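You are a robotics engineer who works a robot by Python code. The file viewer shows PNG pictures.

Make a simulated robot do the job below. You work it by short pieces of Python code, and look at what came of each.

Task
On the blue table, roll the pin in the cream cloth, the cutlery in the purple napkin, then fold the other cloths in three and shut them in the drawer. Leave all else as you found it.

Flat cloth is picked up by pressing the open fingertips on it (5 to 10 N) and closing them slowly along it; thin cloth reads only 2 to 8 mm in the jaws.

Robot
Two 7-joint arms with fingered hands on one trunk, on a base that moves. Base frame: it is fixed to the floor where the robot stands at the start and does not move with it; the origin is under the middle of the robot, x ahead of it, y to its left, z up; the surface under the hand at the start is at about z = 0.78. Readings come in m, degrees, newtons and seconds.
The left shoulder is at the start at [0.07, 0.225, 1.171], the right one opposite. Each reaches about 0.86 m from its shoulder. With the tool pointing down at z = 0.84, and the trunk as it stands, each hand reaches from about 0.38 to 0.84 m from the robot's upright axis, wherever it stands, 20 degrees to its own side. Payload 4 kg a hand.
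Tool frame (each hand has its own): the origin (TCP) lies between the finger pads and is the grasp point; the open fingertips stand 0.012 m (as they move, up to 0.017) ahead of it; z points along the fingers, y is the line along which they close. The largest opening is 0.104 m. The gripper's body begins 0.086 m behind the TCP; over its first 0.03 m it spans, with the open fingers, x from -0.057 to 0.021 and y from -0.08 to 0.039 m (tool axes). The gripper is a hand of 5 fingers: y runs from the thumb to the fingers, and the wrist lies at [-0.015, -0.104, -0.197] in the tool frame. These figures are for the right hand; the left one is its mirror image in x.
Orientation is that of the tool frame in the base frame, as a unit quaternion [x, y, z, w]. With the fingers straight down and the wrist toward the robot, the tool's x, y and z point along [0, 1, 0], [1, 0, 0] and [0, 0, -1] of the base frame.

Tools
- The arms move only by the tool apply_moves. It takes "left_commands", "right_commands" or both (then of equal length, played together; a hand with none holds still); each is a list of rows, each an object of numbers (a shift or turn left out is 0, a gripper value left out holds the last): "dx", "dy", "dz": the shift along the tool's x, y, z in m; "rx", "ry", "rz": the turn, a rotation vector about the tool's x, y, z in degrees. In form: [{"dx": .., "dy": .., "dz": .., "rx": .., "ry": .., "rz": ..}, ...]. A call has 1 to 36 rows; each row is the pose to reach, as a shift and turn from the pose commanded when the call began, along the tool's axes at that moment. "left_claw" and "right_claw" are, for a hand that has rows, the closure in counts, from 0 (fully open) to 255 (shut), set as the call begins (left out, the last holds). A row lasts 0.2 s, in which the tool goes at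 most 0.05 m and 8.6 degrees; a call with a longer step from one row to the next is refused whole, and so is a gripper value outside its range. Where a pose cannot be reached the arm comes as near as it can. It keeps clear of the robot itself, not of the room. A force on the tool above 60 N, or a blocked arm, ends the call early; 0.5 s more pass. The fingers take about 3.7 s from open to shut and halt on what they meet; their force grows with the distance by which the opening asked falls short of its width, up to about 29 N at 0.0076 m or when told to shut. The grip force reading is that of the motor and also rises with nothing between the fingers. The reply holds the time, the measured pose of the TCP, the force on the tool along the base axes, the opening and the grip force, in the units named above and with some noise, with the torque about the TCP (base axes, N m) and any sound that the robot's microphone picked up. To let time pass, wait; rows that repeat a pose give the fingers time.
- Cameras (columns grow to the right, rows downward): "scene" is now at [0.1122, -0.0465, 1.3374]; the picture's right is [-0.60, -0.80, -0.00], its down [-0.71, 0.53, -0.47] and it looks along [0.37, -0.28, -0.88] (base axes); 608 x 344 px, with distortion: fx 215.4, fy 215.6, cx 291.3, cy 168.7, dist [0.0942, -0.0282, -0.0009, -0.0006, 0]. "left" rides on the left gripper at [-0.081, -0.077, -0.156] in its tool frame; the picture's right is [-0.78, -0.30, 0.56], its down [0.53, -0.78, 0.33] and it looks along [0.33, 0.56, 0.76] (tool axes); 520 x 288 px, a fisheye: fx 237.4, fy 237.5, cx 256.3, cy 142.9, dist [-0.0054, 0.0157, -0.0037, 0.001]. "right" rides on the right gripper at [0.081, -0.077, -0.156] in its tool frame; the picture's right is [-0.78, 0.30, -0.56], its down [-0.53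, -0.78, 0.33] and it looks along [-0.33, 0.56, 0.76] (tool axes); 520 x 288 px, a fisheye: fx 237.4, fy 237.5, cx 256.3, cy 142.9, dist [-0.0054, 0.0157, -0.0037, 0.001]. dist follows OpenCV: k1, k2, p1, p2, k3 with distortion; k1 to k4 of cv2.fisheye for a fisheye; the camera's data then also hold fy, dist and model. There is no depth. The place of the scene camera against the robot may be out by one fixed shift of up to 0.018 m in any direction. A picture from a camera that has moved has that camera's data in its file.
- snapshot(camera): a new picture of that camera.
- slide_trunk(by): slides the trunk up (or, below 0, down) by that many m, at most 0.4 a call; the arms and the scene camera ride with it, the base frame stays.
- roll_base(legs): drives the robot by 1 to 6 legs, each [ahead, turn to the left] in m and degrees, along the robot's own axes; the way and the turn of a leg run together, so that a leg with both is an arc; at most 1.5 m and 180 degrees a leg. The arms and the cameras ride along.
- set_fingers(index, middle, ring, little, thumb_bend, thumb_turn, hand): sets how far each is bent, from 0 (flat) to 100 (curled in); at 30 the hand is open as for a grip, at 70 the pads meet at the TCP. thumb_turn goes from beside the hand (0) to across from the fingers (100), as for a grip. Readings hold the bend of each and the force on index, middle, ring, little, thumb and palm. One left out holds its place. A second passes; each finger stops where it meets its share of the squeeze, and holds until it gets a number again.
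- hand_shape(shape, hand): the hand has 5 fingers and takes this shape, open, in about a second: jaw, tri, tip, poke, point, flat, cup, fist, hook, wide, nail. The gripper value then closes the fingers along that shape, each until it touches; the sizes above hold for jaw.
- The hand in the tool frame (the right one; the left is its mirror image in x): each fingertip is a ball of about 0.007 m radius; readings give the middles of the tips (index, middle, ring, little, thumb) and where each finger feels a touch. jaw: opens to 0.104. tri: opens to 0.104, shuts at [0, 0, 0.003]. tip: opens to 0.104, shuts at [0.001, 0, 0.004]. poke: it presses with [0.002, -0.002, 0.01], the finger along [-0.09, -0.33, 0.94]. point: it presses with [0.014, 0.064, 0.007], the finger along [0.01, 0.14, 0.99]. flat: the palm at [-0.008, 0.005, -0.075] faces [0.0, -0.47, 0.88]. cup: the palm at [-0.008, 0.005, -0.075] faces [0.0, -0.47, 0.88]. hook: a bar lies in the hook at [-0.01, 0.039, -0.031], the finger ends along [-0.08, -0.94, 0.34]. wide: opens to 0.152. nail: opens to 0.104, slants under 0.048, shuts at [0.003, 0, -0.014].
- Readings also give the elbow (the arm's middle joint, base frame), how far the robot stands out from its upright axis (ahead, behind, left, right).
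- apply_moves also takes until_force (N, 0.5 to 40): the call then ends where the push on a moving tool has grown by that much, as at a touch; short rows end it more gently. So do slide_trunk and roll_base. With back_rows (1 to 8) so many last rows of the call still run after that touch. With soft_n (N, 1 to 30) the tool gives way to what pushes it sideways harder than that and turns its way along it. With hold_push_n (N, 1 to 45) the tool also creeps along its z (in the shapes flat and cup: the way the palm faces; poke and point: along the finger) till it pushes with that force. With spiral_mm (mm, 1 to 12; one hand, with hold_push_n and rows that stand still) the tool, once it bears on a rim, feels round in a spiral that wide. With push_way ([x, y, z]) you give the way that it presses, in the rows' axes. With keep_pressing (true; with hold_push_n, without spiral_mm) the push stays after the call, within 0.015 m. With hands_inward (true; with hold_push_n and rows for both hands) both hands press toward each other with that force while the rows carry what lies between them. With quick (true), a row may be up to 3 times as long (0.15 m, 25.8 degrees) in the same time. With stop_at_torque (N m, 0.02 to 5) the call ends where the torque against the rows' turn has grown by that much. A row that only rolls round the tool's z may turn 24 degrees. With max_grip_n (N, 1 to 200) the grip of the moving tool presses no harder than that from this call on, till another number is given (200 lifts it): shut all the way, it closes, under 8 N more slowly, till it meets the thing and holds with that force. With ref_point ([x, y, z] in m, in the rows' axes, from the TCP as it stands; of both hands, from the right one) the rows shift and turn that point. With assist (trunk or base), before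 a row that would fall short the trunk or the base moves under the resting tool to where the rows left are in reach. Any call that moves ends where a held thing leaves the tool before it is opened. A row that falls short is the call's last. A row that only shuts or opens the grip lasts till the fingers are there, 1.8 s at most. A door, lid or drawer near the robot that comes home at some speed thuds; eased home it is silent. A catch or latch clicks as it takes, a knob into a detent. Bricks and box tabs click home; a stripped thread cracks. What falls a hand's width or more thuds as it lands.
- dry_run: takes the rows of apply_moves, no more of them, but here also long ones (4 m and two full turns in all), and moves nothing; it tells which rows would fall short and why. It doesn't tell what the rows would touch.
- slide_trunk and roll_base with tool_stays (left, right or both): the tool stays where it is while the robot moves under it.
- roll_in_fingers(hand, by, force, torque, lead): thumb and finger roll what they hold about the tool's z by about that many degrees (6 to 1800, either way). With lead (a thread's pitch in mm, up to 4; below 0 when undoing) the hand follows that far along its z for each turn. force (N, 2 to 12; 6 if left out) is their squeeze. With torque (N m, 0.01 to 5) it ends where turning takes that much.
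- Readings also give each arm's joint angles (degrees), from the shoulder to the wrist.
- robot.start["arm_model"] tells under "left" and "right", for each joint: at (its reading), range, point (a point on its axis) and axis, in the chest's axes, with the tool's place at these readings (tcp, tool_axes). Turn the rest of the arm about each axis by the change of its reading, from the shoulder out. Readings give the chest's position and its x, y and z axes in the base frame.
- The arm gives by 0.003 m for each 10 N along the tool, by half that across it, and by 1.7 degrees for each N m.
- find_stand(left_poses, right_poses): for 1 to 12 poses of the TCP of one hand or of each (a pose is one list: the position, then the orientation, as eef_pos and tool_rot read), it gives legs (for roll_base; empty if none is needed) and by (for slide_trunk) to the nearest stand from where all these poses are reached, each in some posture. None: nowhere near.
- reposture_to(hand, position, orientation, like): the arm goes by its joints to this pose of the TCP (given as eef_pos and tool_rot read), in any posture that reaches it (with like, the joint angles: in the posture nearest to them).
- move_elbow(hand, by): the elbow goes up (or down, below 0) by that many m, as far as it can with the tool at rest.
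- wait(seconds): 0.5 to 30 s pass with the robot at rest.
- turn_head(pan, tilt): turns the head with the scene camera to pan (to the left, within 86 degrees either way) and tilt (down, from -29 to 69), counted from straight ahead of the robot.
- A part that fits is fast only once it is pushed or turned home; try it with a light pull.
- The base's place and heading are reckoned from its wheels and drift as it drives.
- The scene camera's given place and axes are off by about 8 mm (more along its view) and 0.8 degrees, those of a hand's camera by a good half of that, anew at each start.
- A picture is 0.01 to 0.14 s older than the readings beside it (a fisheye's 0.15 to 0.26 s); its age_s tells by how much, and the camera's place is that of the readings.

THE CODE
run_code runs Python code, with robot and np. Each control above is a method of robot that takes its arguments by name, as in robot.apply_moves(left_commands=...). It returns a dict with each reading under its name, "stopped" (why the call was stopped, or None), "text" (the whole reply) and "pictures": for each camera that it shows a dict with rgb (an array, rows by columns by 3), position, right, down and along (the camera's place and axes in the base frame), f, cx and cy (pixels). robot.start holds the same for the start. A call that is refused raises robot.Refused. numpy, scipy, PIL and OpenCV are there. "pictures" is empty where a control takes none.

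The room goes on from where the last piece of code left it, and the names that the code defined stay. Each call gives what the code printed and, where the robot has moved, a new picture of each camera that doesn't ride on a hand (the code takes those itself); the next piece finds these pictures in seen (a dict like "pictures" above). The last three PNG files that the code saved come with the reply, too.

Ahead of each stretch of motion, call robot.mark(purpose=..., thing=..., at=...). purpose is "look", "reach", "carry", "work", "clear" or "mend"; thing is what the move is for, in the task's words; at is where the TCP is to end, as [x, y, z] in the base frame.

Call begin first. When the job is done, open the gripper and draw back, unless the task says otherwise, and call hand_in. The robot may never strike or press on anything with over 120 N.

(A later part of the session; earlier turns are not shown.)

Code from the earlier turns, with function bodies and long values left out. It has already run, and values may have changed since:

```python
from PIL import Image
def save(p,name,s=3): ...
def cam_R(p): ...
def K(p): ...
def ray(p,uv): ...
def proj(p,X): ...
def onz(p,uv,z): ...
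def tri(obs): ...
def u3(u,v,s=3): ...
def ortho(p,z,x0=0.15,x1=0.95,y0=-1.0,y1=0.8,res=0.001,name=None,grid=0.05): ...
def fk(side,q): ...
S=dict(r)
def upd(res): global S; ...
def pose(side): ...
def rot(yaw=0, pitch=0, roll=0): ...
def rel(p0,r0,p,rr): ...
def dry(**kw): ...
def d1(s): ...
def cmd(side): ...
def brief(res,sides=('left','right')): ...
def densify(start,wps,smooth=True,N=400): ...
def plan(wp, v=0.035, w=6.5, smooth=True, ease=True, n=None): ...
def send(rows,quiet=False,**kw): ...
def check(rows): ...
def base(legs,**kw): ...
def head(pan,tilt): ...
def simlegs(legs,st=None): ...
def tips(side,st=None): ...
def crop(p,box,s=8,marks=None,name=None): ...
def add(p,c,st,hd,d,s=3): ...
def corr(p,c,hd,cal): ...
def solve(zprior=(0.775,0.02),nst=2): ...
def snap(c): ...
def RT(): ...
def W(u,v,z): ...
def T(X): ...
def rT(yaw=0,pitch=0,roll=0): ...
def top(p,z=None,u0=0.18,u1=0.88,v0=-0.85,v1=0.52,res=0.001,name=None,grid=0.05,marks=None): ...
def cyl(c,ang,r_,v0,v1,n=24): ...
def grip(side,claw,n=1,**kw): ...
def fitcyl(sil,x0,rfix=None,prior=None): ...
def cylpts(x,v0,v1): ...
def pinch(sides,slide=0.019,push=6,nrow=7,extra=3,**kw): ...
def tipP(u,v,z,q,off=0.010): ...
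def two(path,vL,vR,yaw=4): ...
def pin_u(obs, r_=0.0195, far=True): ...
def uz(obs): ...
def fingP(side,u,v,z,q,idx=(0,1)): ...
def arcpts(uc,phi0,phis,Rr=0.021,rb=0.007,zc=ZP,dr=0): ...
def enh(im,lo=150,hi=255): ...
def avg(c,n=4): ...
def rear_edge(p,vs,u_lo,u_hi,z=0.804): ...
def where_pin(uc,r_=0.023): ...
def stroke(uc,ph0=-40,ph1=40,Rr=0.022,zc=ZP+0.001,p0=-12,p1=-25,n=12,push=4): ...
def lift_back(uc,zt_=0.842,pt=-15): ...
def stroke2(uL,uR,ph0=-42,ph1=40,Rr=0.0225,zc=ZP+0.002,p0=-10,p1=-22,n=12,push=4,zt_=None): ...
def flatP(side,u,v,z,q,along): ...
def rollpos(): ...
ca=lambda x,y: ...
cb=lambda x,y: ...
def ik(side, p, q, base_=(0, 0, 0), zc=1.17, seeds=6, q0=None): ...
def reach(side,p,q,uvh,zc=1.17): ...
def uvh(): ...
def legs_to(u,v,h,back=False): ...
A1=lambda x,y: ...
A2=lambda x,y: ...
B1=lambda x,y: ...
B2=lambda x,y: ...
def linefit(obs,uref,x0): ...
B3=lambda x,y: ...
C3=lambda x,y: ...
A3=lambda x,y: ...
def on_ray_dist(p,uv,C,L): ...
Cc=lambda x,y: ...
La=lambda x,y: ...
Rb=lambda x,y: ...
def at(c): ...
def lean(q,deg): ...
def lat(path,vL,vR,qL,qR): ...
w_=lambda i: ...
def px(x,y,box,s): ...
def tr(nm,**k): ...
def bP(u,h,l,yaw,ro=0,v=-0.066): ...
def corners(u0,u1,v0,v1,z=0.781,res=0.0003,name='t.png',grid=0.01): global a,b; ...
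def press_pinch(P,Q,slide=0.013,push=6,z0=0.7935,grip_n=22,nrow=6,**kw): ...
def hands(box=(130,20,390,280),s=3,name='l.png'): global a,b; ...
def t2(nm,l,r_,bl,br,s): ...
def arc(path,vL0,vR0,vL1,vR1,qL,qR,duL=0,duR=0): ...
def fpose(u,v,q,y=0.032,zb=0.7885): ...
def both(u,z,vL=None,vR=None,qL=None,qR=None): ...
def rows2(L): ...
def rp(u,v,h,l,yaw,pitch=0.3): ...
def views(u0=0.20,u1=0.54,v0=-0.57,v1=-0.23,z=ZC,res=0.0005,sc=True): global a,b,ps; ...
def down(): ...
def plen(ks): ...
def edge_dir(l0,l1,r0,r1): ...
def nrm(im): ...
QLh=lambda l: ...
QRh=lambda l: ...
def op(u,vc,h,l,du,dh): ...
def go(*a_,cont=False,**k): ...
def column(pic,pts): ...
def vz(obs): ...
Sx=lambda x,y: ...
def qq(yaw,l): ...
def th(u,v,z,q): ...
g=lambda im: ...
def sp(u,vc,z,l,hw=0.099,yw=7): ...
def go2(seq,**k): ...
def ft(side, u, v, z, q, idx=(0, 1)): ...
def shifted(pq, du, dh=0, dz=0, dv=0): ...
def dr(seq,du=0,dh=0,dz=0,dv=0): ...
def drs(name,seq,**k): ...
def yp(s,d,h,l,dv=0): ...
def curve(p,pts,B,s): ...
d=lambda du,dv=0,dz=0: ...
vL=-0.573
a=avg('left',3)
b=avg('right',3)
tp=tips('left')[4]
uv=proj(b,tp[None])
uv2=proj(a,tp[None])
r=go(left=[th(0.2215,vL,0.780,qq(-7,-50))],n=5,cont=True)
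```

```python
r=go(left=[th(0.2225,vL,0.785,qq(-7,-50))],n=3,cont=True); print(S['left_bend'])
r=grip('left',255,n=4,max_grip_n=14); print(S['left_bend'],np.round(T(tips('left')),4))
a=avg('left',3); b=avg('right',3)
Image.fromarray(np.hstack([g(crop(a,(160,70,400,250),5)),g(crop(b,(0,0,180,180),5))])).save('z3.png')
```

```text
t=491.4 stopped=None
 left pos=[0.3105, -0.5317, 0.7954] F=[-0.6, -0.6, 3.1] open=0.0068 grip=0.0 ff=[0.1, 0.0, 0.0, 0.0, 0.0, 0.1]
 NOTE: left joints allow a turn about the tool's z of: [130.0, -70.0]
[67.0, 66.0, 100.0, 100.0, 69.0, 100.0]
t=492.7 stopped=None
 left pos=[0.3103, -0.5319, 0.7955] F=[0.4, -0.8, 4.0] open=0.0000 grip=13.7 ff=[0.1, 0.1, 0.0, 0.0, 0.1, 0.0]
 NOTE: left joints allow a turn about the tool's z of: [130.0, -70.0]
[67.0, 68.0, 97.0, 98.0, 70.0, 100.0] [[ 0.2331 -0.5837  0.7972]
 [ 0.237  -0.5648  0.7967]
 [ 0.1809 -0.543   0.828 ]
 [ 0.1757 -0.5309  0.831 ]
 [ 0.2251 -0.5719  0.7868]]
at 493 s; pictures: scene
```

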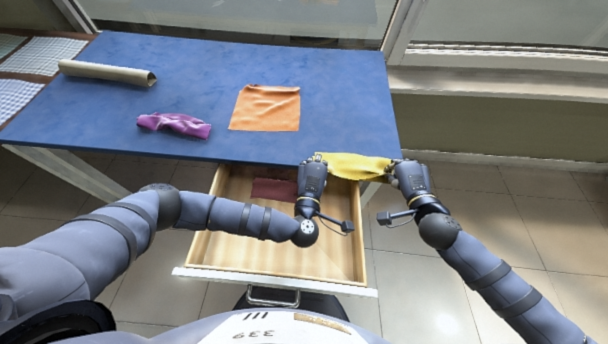

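View /workdir/runs/start0/z3.png

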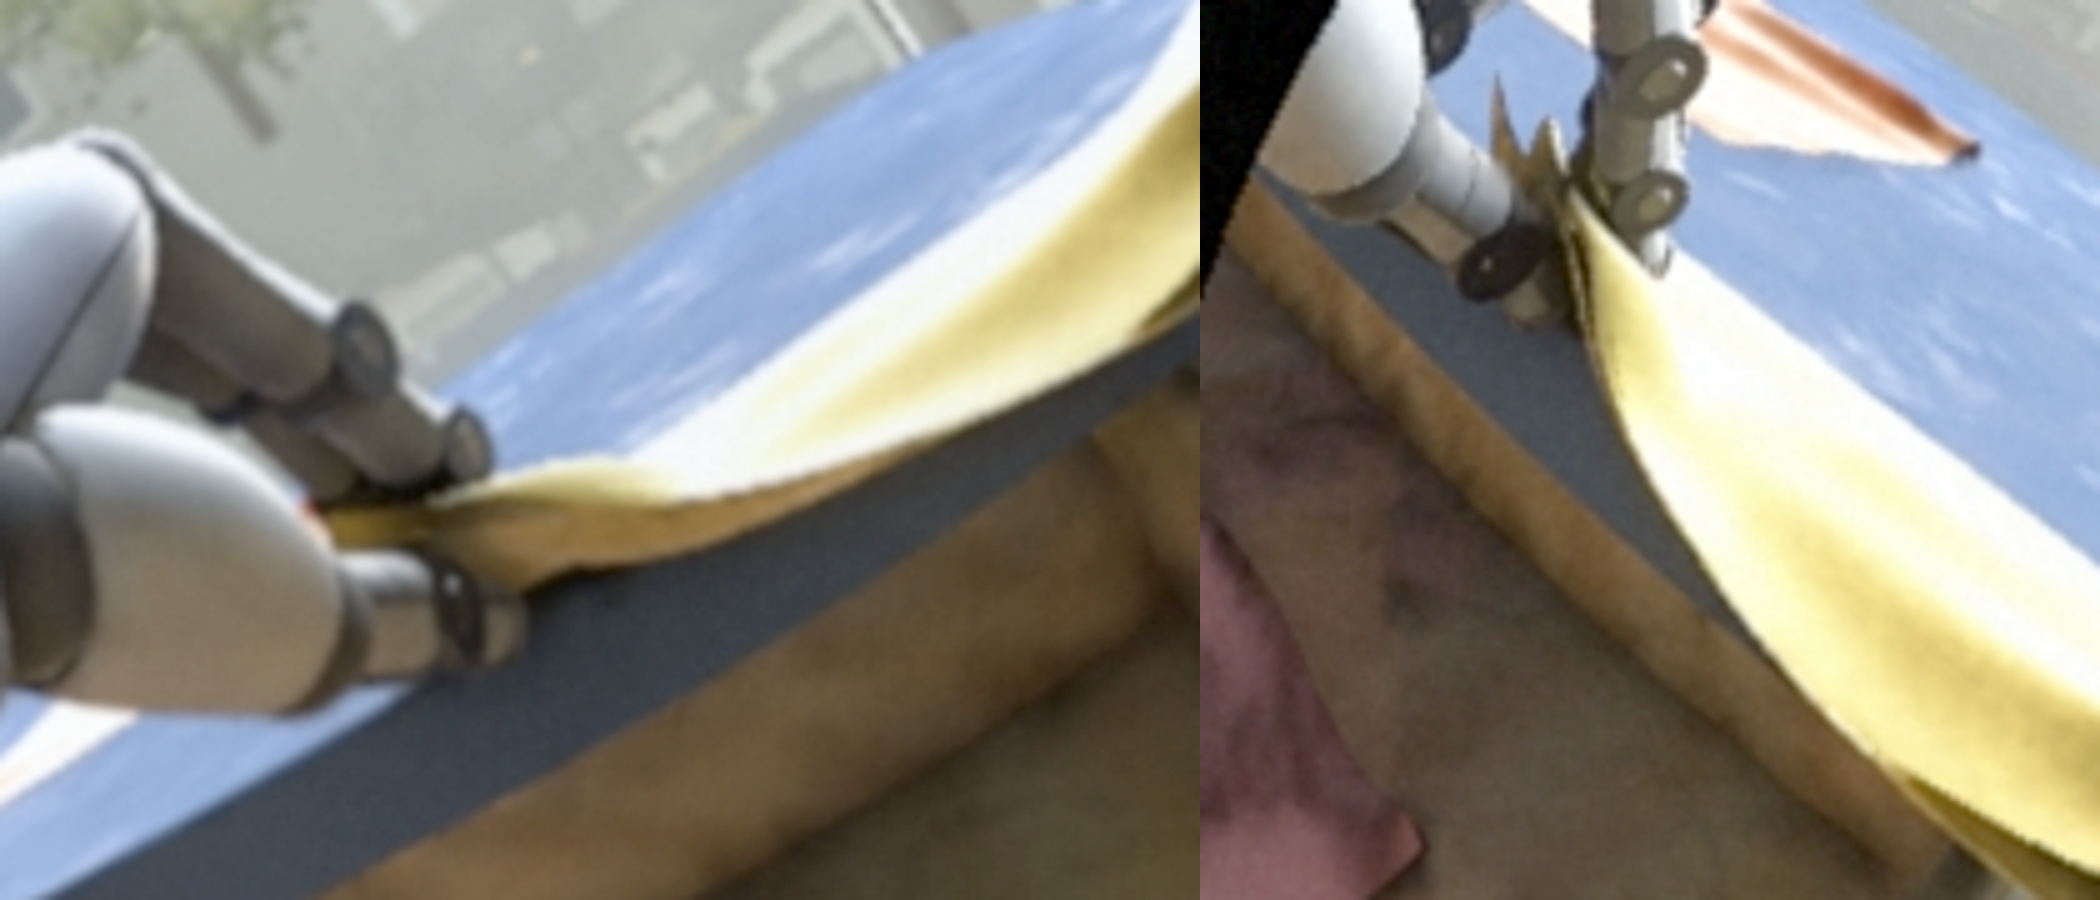

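```python
robot.mark(purpose='reach',thing='yellow cloth',at=list(map(float,th(0.220,-0.768,0.775,qq(7,-50))[0])))
r=upd(robot.set_fingers(index=5,middle=5,thumb_bend=68,thumb_turn=100,hand='right')); print(r['time_s'],r['stopped'],S['right_bend'])
vR=-0.768
r=go(right=[th(0.196,-0.773,0.784,qq(6,-41)),th(0.176,-0.770,0.778,qq(7,-47)),th(0.170,vR,0.765,qq(7,-50))],n=8,cont=True)
print(S['right_bend'],np.round(T(tips('right')),4),S['left_grasp_force'])
views(0.16,0.40,-0.86,-0.50,res=0.0004)
```

```text
494.0 None [57.0, 48.0, 100.0, 100.0, 67.0, 100.0]
t=496.3 stopped=None
 right pos=[0.2872, -0.7319, 0.7728] F=[-0.4, 1.6, -1.5] open=0.0446 grip=0.1 ff=[0.0, 0.0, 0.1, 0.1, 0.0, 0.0]
 NOTE: right joints allow a turn about the tool's z of: [40.0, -270.0]
[35.0, 7.0, 100.0, 100.0, 69.0, 100.0] [[ 0.2099 -0.7557  0.8073]
 [ 0.2302 -0.7727  0.8536]
 [ 0.1239 -0.7986  0.8127]
 [ 0.1213 -0.8104  0.8137]
 [ 0.1693 -0.7669  0.7646]] 14.1
at 496 s; pictures: scene, t.png, s.png, l.png
```

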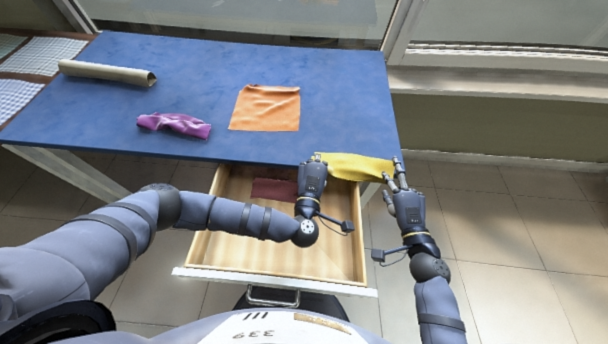

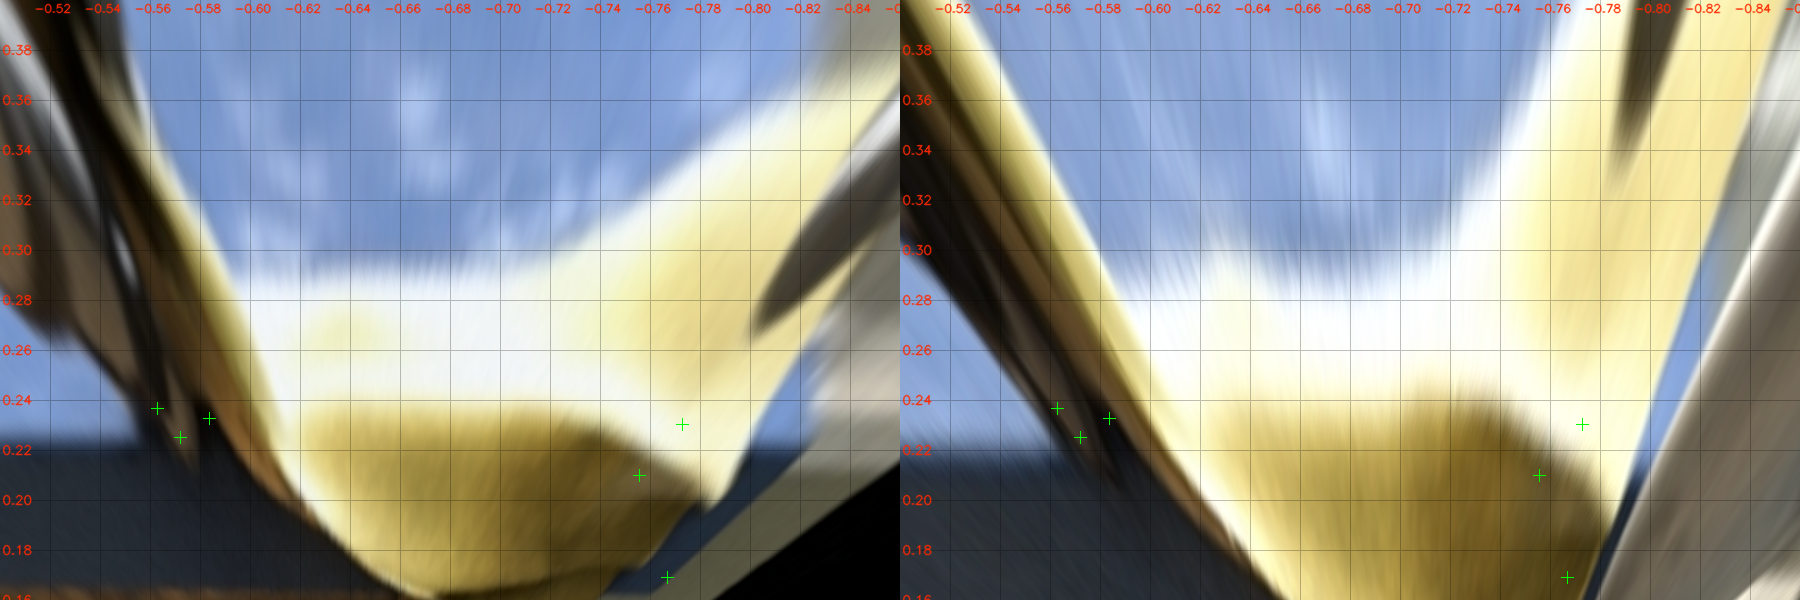

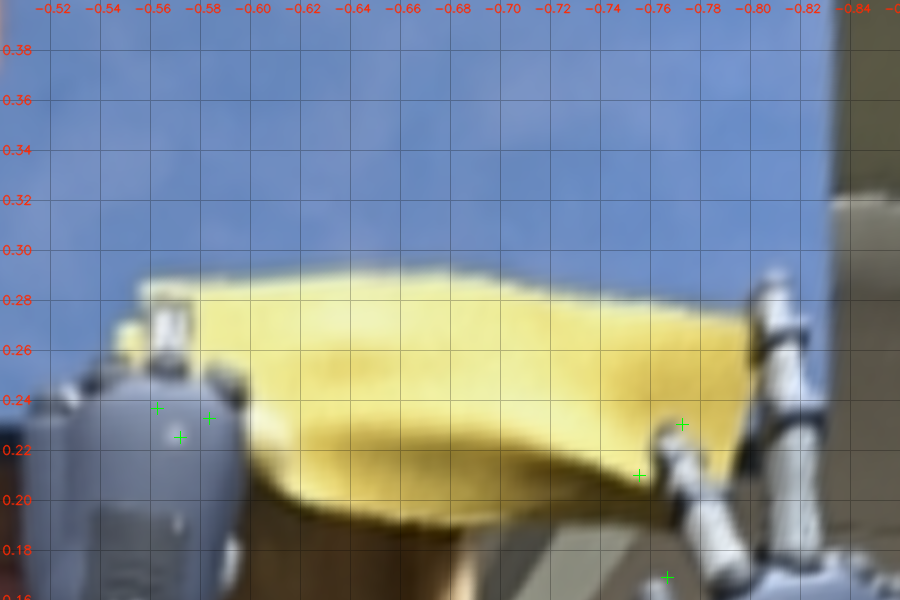

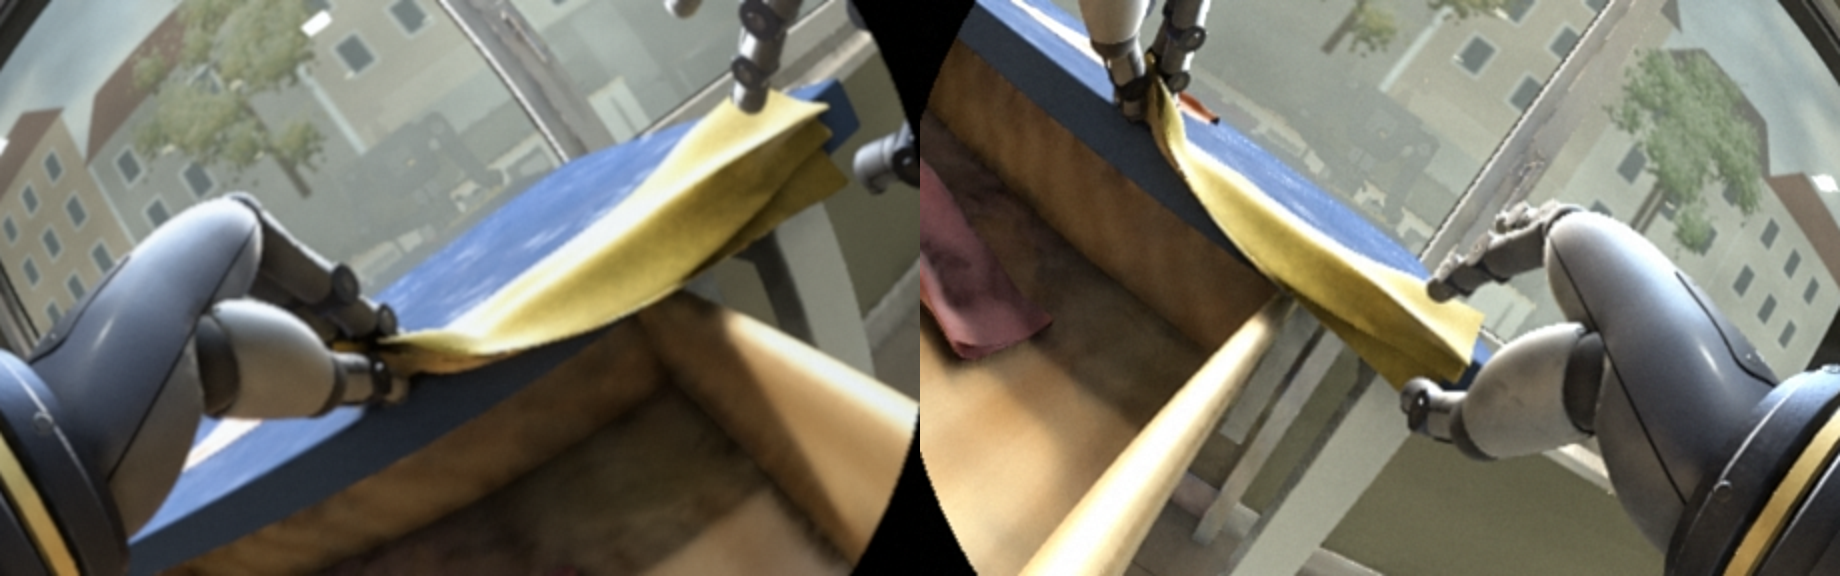

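```python
pl,pr=a,b; BL=(60,0,520,288);SL=2;BR=(0,0,460,288);SR=2
cs=curve(pl,[(847,182),(810,205),(770,232),(720,265)],BL,SL)
for q in [(1398-920,388),(1370-920,368),(1335-920,338)]:
    best=min(((tri([(pr,px(*q,BR,SR)),(pl,c)])) for c in cs),key=lambda t:np.sum(t[1])); print(q,np.round(T(best[0]),4),np.round(best[1],4))
tr('upper crease R',l=(829,105),r=(1484-920,314)); tr('lower crease R',l=(831,135),r=(1470-920,363))
print(np.round(T(onz(pl,px(847,182,BL,SL),0.75)),4))
```

```text
(478, 388) [ 0.2103 -0.7703  0.7487] [0. 0.]
(450, 368) [ 0.2196 -0.7549  0.747 ] [0. 0.]
(415, 338) [ 0.2144 -0.731   0.7518] [0. 0.]
upper crease R [ 0.1743 -0.7667  0.7974] [0.0087 0.0087]
lower crease R [ 0.2052 -0.7884  0.7746] [0.0059 0.0059]
[[ 0.202 -0.781  0.75 ]]
at 496 s; pictures: none, as the robot has not moved
```

```python
vR=-0.766
r=go(right=[th(0.163,vR,0.752,qq(7,-51)),th(0.170,vR,0.738,qq(7,-53))],n=10,cont=True,ease=False); print(S['right_bend'],np.round(T(tips('right')),4))
if S['right_bend'][0]<=17:
    r=go(right=[th(0.195,vR,0.735,qq(7,-54)),th(0.2245,vR,0.735,qq(7,-56))],v=0.009,cont=True); print(S['right_bend'],np.round(T(tips('right')),4))
a=avg('left',3); b=avg('right',3)
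Image.fromarray(np.hstack([g(crop(a,(340,0,520,180),5)),g(crop(b,(120,70,360,250),5))])).save('z4.png')
```

```text
t=498.8 stopped=None
 right pos=[0.2863, -0.7292, 0.7462] F=[-1.7, 1.3, -1.6] open=0.0502 grip=0.0 ff=[0.0, 0.0, 0.0, 0.0, 0.0, 0.0]
 NOTE: right joints allow a turn about the tool's z of: [10.0, -210.0]
[32.0, 5.0, 100.0, 100.0, 67.0, 100.0] [[ 0.2083 -0.753   0.7877]
 [ 0.2234 -0.77    0.8324]
 [ 0.1212 -0.7957  0.7832]
 [ 0.1186 -0.8075  0.7842]
 [ 0.1687 -0.7651  0.7365]]
at 499 s; pictures: scene
```

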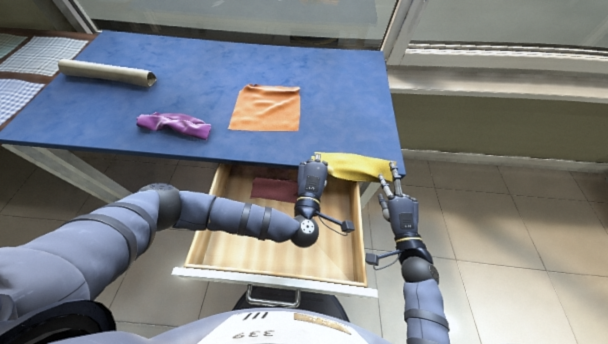

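View /workdir/runs/start0/z4.png

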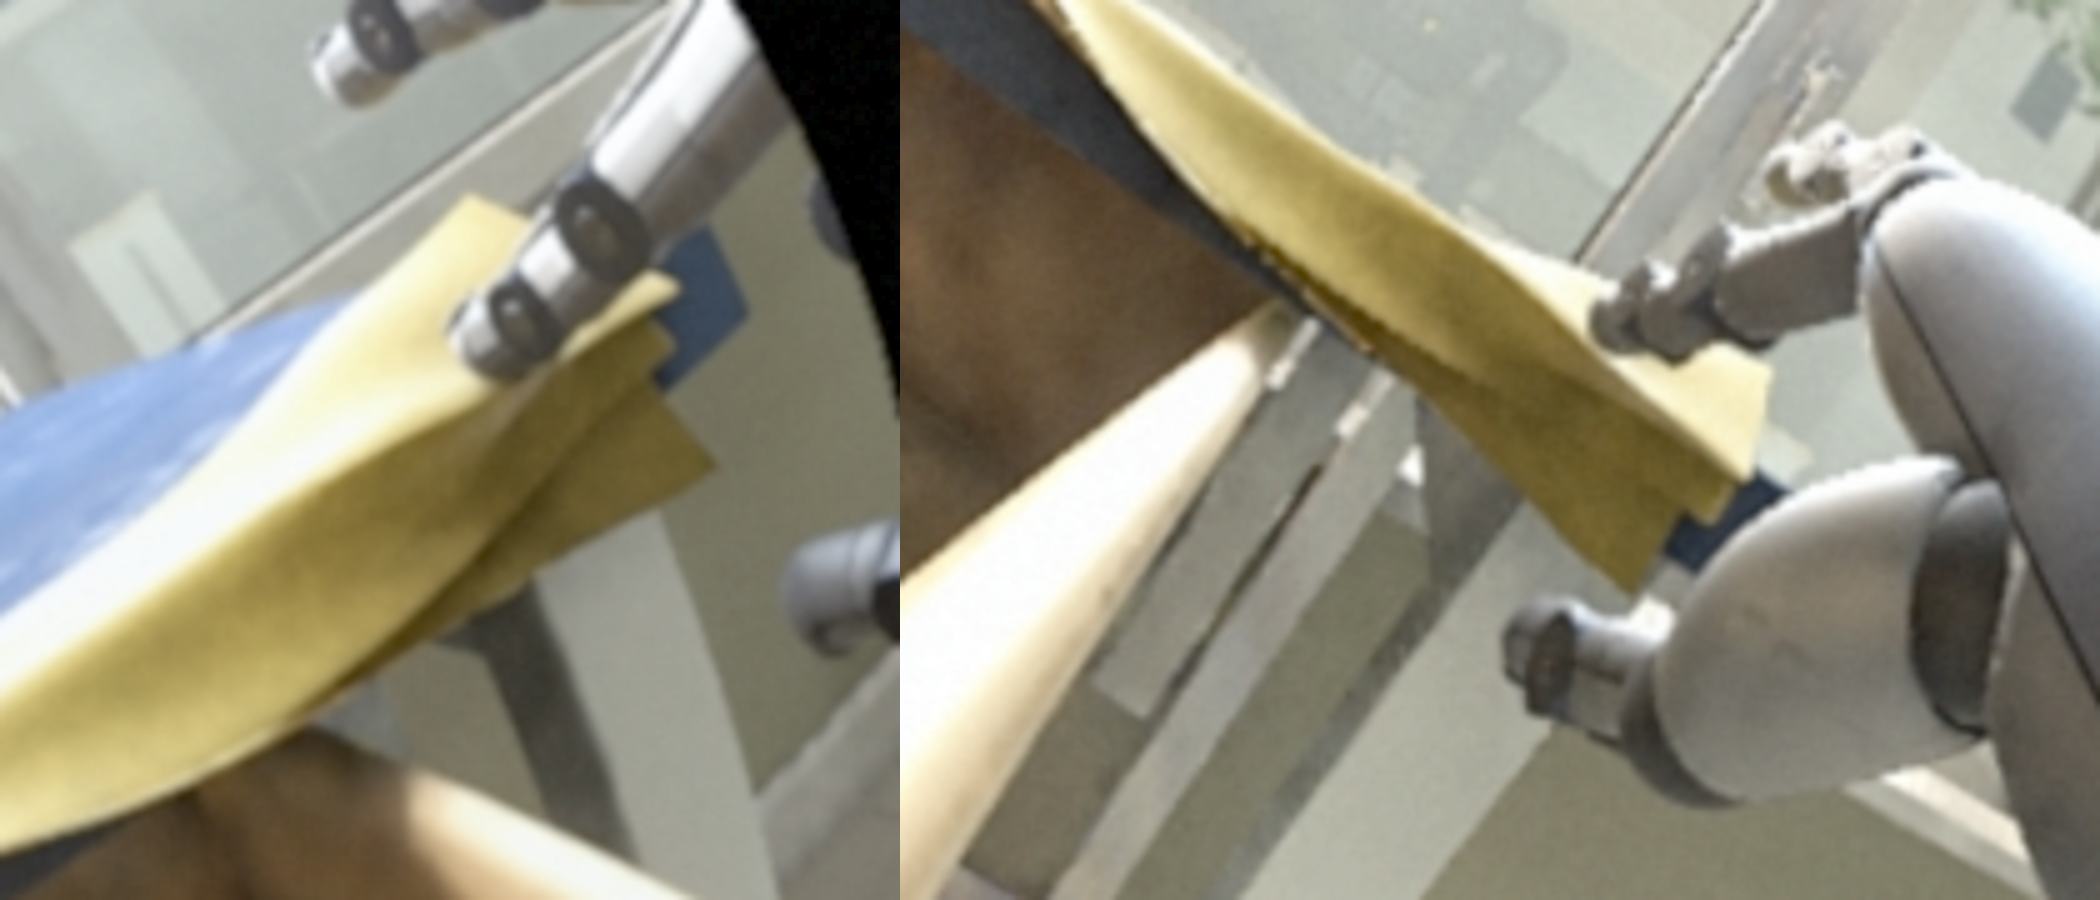

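```python
r=upd(robot.set_fingers(index=36,hand='right')); print(r['time_s'],S['right_bend'],S['right_fingertips'][0])
r=upd(robot.set_fingers(index=5,hand='right')); print(r['time_s'],S['right_bend'],S['right_fingertips'][0])
```

```text
499.7 [32.0, 5.0, 100.0, 100.0, 67.0, 100.0] [0.006, 0.0552, 0.0038]
500.6 [32.0, 5.0, 100.0, 100.0, 67.0, 100.0] [0.0077, 0.055, 0.0038]
at 501 s; pictures: scene
```

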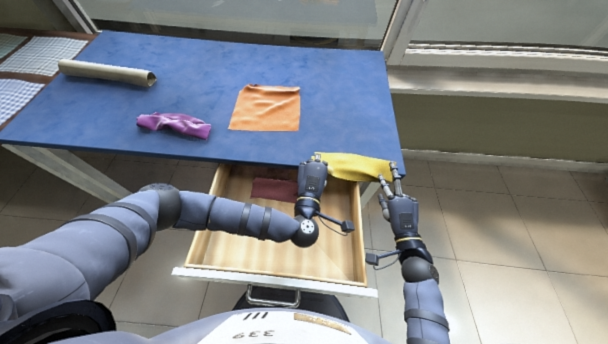

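```python
r=upd(robot.set_fingers(index=32,middle=32,hand='right')); print(r['time_s'],S['right_bend'],S['right_fingertips'][:2])
a=avg('left',2); b=avg('right',2)
Image.fromarray(np.hstack([g(crop(a,(340,0,520,180),5)),g(crop(b,(120,70,360,250),5))])).save('z5.png')
```

```text
501.9 [34.0, 24.0, 100.0, 100.0, 69.0, 100.0] [[0.0061, 0.0522, 0.0054], [-0.0107, 0.0683, 0.0045]]
at 502 s; pictures: scene
```

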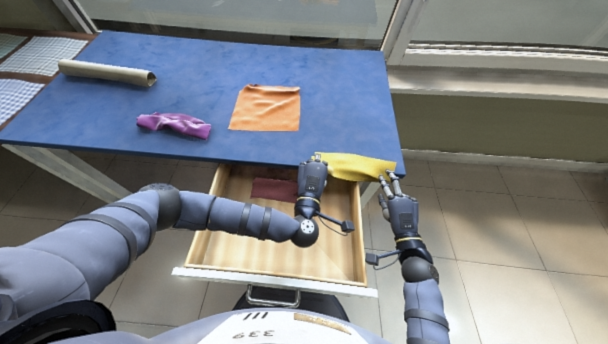

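```python
r=upd(robot.set_fingers(index=5,hand='right')); print(r['time_s'],S['right_bend'],S['right_fingertips'][:2])
```

```text
503.2 [27.0, 32.0, 100.0, 100.0, 69.0, 100.0] [[0.0082, 0.0637, 0.0], [-0.011, 0.0561, 0.0042]]
at 503 s; pictures: scene
```

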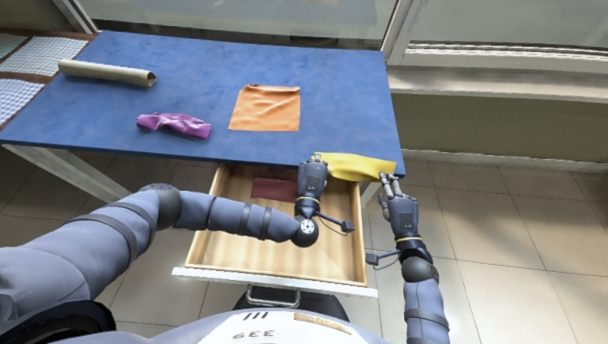

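```python
r=upd(robot.set_fingers(middle=5,hand='right')); print(r['time_s'],S['right_bend'],S['right_fingertips'][:2])
```

```text
504.5 [15.0, 13.0, 100.0, 100.0, 68.0, 100.0] [[0.0083, 0.0789, -0.0077], [-0.0109, 0.0891, -0.0075]]
at 504 s; pictures: scene
```

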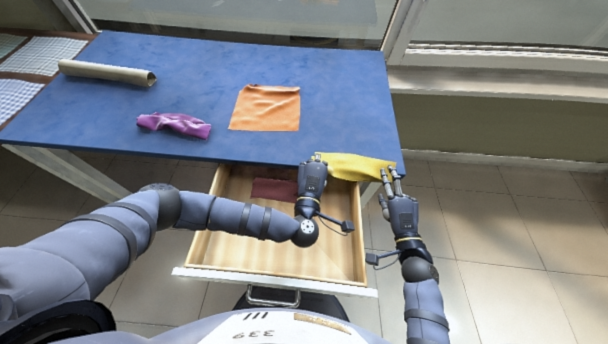

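```python
r=go(right=[th(0.195,vR,0.735,qq(7,-54)),th(0.225,vR,0.736,qq(7,-56))],v=0.011,cont=True); print(S['right_bend'],np.round(T(tips('right')),4))
a=avg('left',3); b=avg('right',3)
Image.fromarray(np.hstack([g(crop(a,(340,0,520,180),5)),g(crop(b,(120,70,360,250),5))])).save('z6.png')
```

```text
t=506.2 stopped=None
 right pos=[0.3404, -0.7219, 0.7435] F=[-1.7, 1.1, -2.1] open=0.0785 grip=0.1 ff=[0.0, 0.0, 0.0, 0.1, 0.0, 0.0]
 NOTE: right joints allow a turn about the tool's z of: [10.0, -270.0]
[12.0, 6.0, 100.0, 100.0, 68.0, 100.0] [[ 0.264  -0.7507  0.8168]
 [ 0.2742 -0.7711  0.8323]
 [ 0.1741 -0.797   0.7778]
 [ 0.1714 -0.8088  0.7785]
 [ 0.2236 -0.7651  0.7328]]
at 506 s; pictures: scene
```

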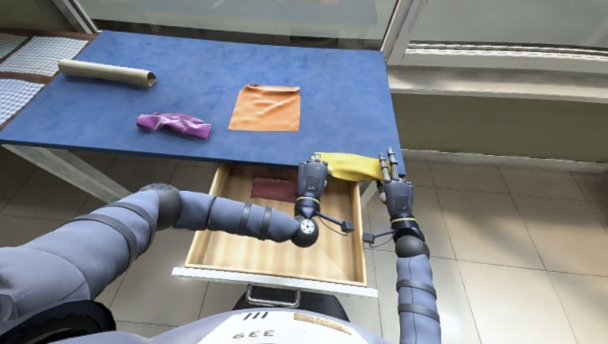

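View /workdir/runs/start0/z6.png

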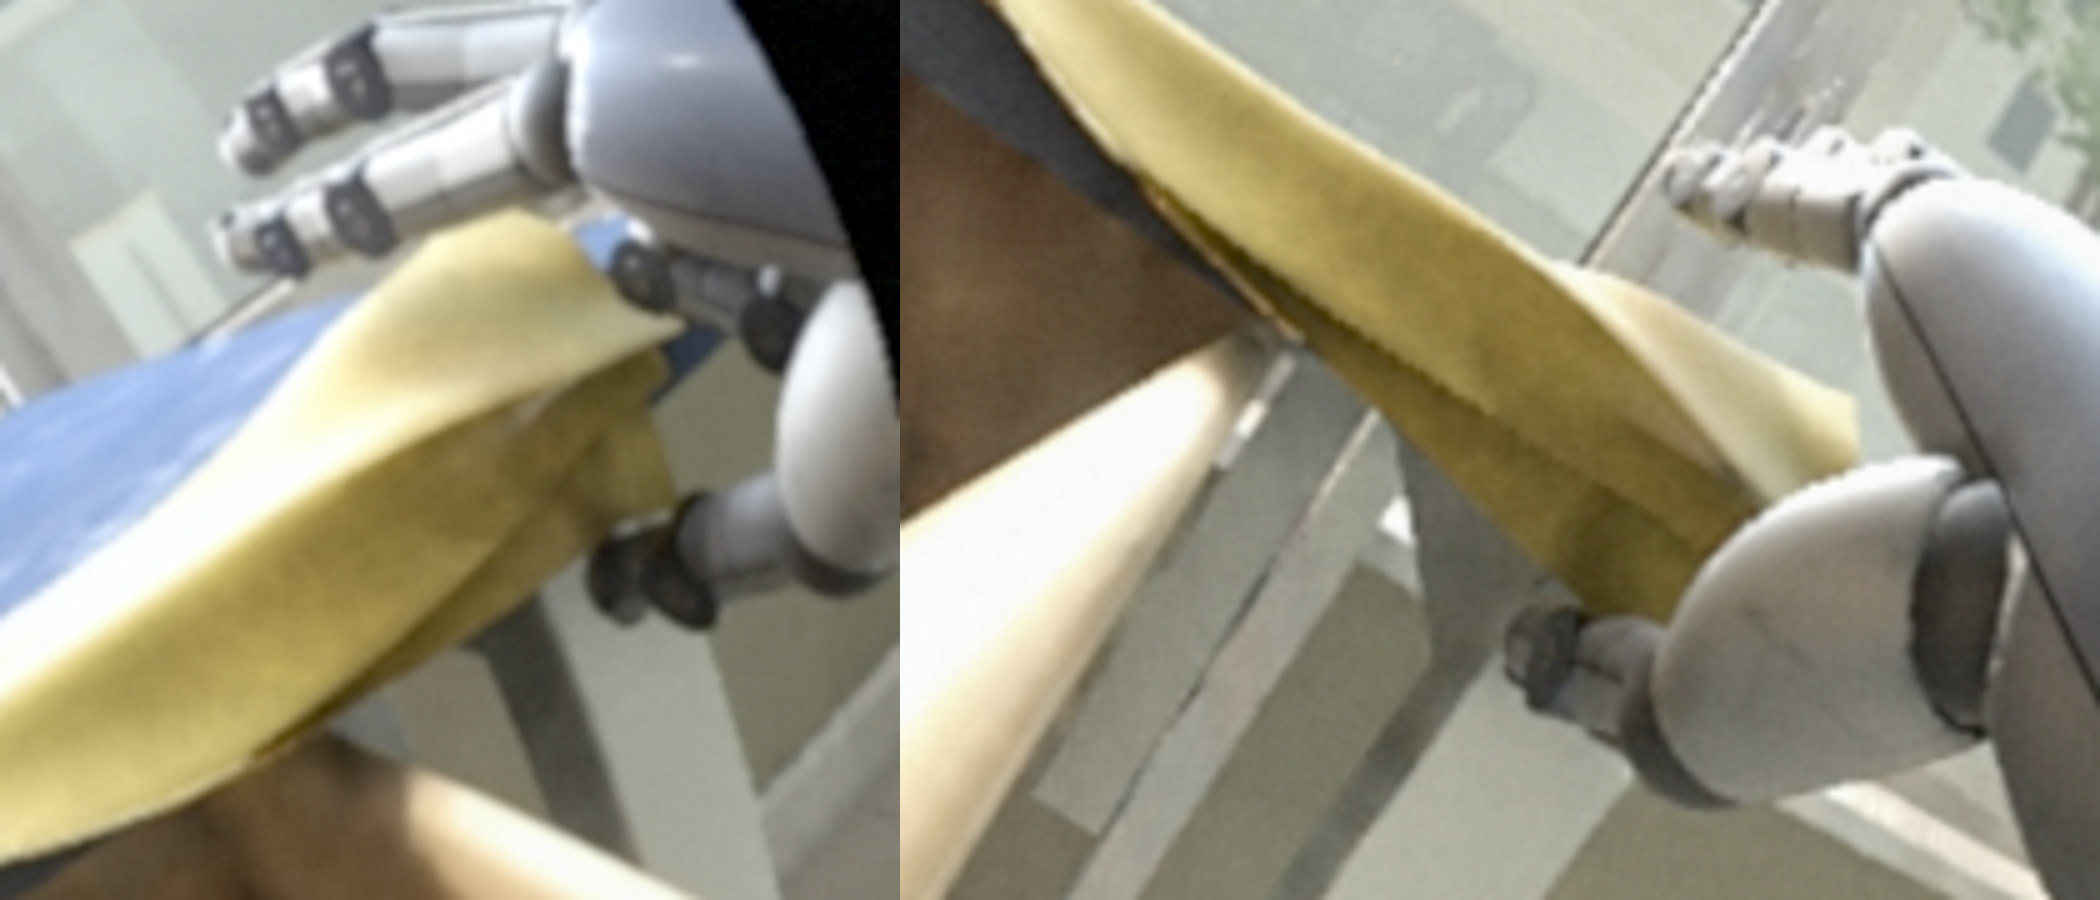

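```python
pl,pr=a,b; BL=(340,0,520,180);SL=5;BR=(120,70,360,250);SR=5
cs=curve(pl,[(680,495),(640,517),(590,545),(500,605),(400,672),(320,722)],BL,SL)
for q in [(1580-900,608),(1540-900,572),(1480-900,515),(1400-900,435),(1320-900,352)]:
    best=min(((tri([(pr,px(*q,BR,SR)),(pl,c)])) for c in cs),key=lambda t:np.sum(t[1])); print(q,np.round(T(best[0]),4),np.round(best[1],4))
tr('thumb tip',l=(622,578),r=(1545-900,650))
tp=tips('right')[4]
Image.fromarray(np.hstack([g(crop(a,(430,60,510,140),11,marks=proj(a,tp[None]))),g(crop(b,(220,150,300,230),11,marks=proj(b,tp[None])))])).save('z7.png')
```

```text
(680, 608) [ 0.2292 -0.7682  0.7401] [0. 0.]
(640, 572) [ 0.2278 -0.7586  0.742 ] [0. 0.]
(580, 515) [ 0.2242 -0.7442  0.7451] [0.0001 0.0001]
(500, 435) [ 0.219  -0.7259  0.7494] [0.0001 0.0001]
(420, 352) [ 0.212  -0.709   0.7538] [0.0001 0.0001]
thumb tip [ 0.2259 -0.7668  0.7322] [0.0008 0.0008]
at 506 s; pictures: z7.png
```

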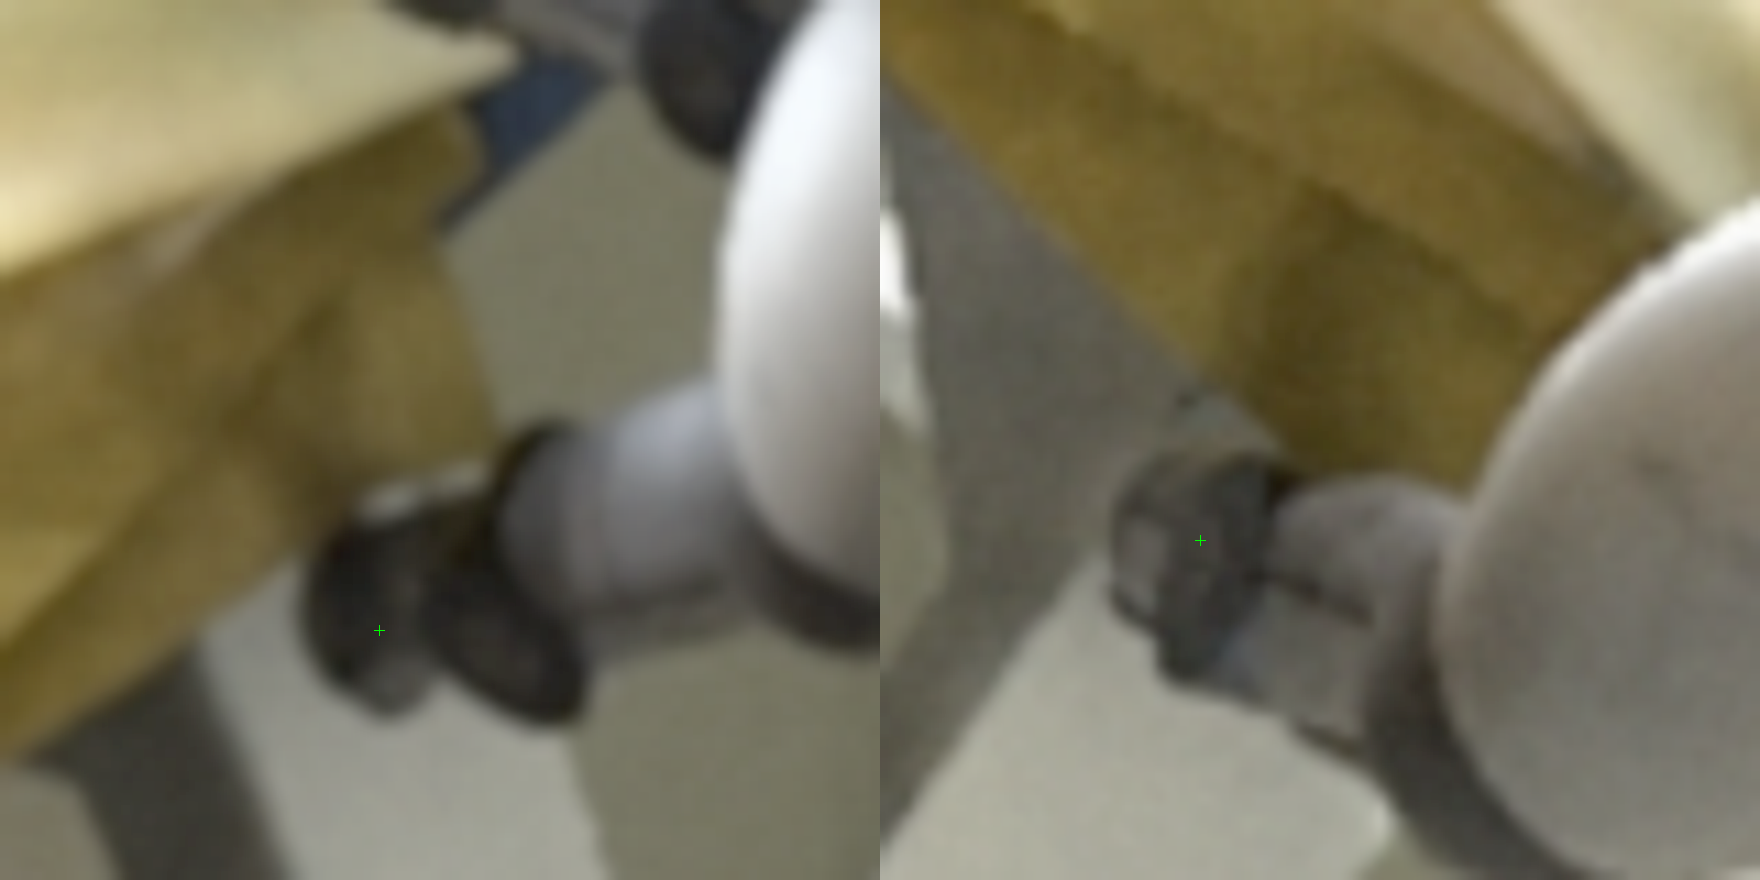

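```python
r=go(right=[th(0.227,vR,0.727,qq(7,-58))],n=3,hold=1,cont=True); print(S['right_bend'],np.round(T(tips('right')),4))
a=avg('left',3); b=avg('right',3); tp=tips('right')[4]
Image.fromarray(np.hstack([g(crop(a,(340,0,520,180),5,marks=proj(a,tp[None]))),g(crop(b,(120,70,360,250),5,marks=proj(b,tp[None])))])).save('z8.png')
```

```text
t=507.2 stopped=None
 right pos=[0.342, -0.7216, 0.7347] F=[-1.1, 1.4, -1.6] open=0.0785 grip=0.0 ff=[0.0, 0.0, 0.0, 0.0, 0.1, 0.0]
 NOTE: right joints allow a turn about the tool's z of: [10.0, -210.0]
[12.0, 5.0, 100.0, 100.0, 68.0, 100.0] [[ 0.2626 -0.7508  0.8095]
 [ 0.2714 -0.7713  0.8249]
 [ 0.1745 -0.7971  0.7667]
 [ 0.1718 -0.8089  0.7672]
 [ 0.2257 -0.765   0.7238]]
at 507 s; pictures: scene
```

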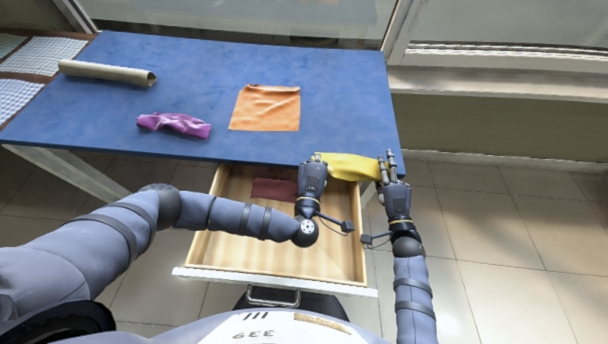

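View /workdir/runs/start0/z8.png

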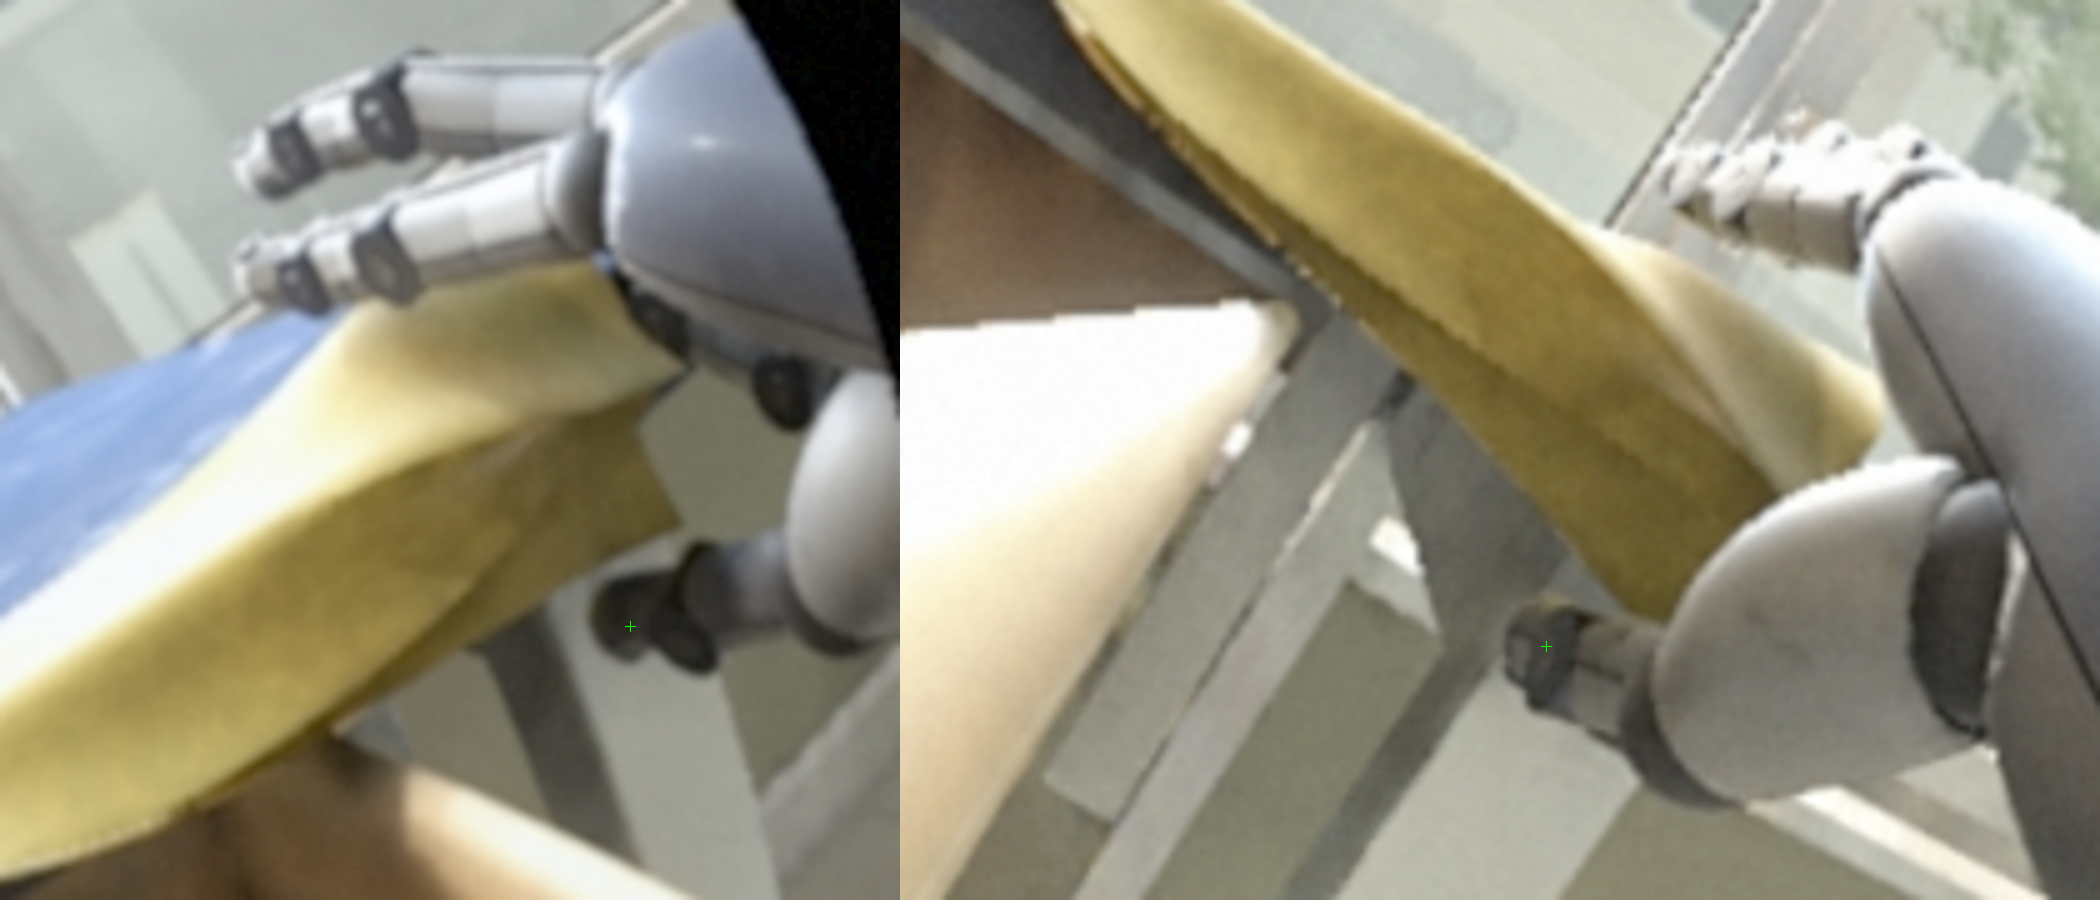

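```python
pl,pr=a,b
cs=curve(pl,[(683,524),(640,543),(600,565),(500,628),(400,690),(340,728)],BL,SL)
for q in [(1660-900,622),(1625-900,607),(1580-900,560),(1500-900,470),(1400-900,368)]:
    best=min(((tri([(pr,px(*q,BR,SR)),(pl,c)])) for c in cs),key=lambda t:np.sum(t[1])); print(q,np.round(T(best[0]),4),np.round(best[1],4))
print(S['right_wrist_force'],S['right_finger forces'],S['right_joint angles'])
for l in [-62,-66,-70]:
    print(l,check({'right':[th(0.234,vR,0.727,qq(7,l))]})[:200])
```

```text
(760, 622) [ 0.2181 -0.7761  0.7375] [0. 0.]
(725, 607) [ 0.2255 -0.7725  0.736 ] [0. 0.]
(680, 560) [ 0.2244 -0.7612  0.7387] [0.0001 0.0001]
(600, 470) [ 0.2178 -0.741   0.7443] [0. 0.]
(500, 368) [ 0.2141 -0.7196  0.7488] [0.0001 0.0001]
[-1.1, 1.4, -1.6] [0.0, 0.0, 0.0, 0.0, 0.1, 0.0] [-16.4, -1.6, 12.9, 91.8, -45.5, 27.9, 46.1]
-62 every row is in reach
right fingertips at the last pose, as now bent (base frame): [[0.375, -0.703, 0.812], [0.386, -0.722, 0.828], [0.297, -0.761, 0.763], [0.296, -0.773, 0.763], [0.346, -0.721, 0.72
-66 every row is in reach
right fingertips at the last pose, as now bent (base frame): [[0.369, -0.705, 0.814], [0.379, -0.724, 0.831], [0.295, -0.761, 0.759], [0.294, -0.774, 0.758], [0.346, -0.721, 0.72
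-70 every row is in reach
right fingertips at the last pose, as now bent (base frame): [[0.363, -0.707, 0.816], [0.371, -0.726, 0.833], [0.293, -0.762, 0.754], [0.292, -0.775, 0.754], [0.346, -0.721, 0.72
at 507 s; pictures: scene
```

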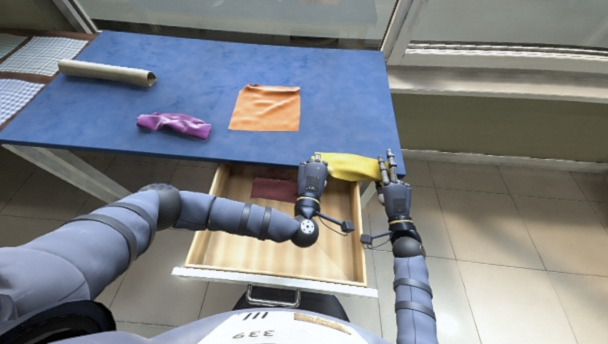

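```python
r=go(right=[th(0.2245,vR,0.7315,qq(7,-60))],n=3,hold=1,cont=True); print(S['right_bend'],np.round(T(tips('right')),4),S['right_wrist_force'])
a=avg('left',3); b=avg('right',3); tp=tips('right')[4]; print(T(b['position']))
Image.fromarray(np.hstack([g(crop(a,(340,0,520,180),5,marks=proj(a,tp[None]))),g(crop(b,(120,70,360,250),5,marks=proj(b,tp[None])))])).save('z9.png')
```

```text
t=508.2 stopped=None
 right pos=[0.3389, -0.7223, 0.7396] F=[-0.8, 1.2, -3.3] open=0.0787 grip=0.0 ff=[0.1, 0.0, 0.0, 0.0, 0.1, 0.0]
 NOTE: right joints allow a turn about the tool's z of: [10.0, -210.0]
[12.0, 5.0, 100.0, 100.0, 68.0, 100.0] [[ 0.2573 -0.7512  0.8154]
 [ 0.2656 -0.7717  0.8309]
 [ 0.1703 -0.7972  0.77  ]
 [ 0.1676 -0.809   0.7704]
 [ 0.2228 -0.7652  0.7286]] [-0.8, 1.2, -3.3]
[ 0.0404 -0.7037  0.752 ]
at 508 s; pictures: scene
```

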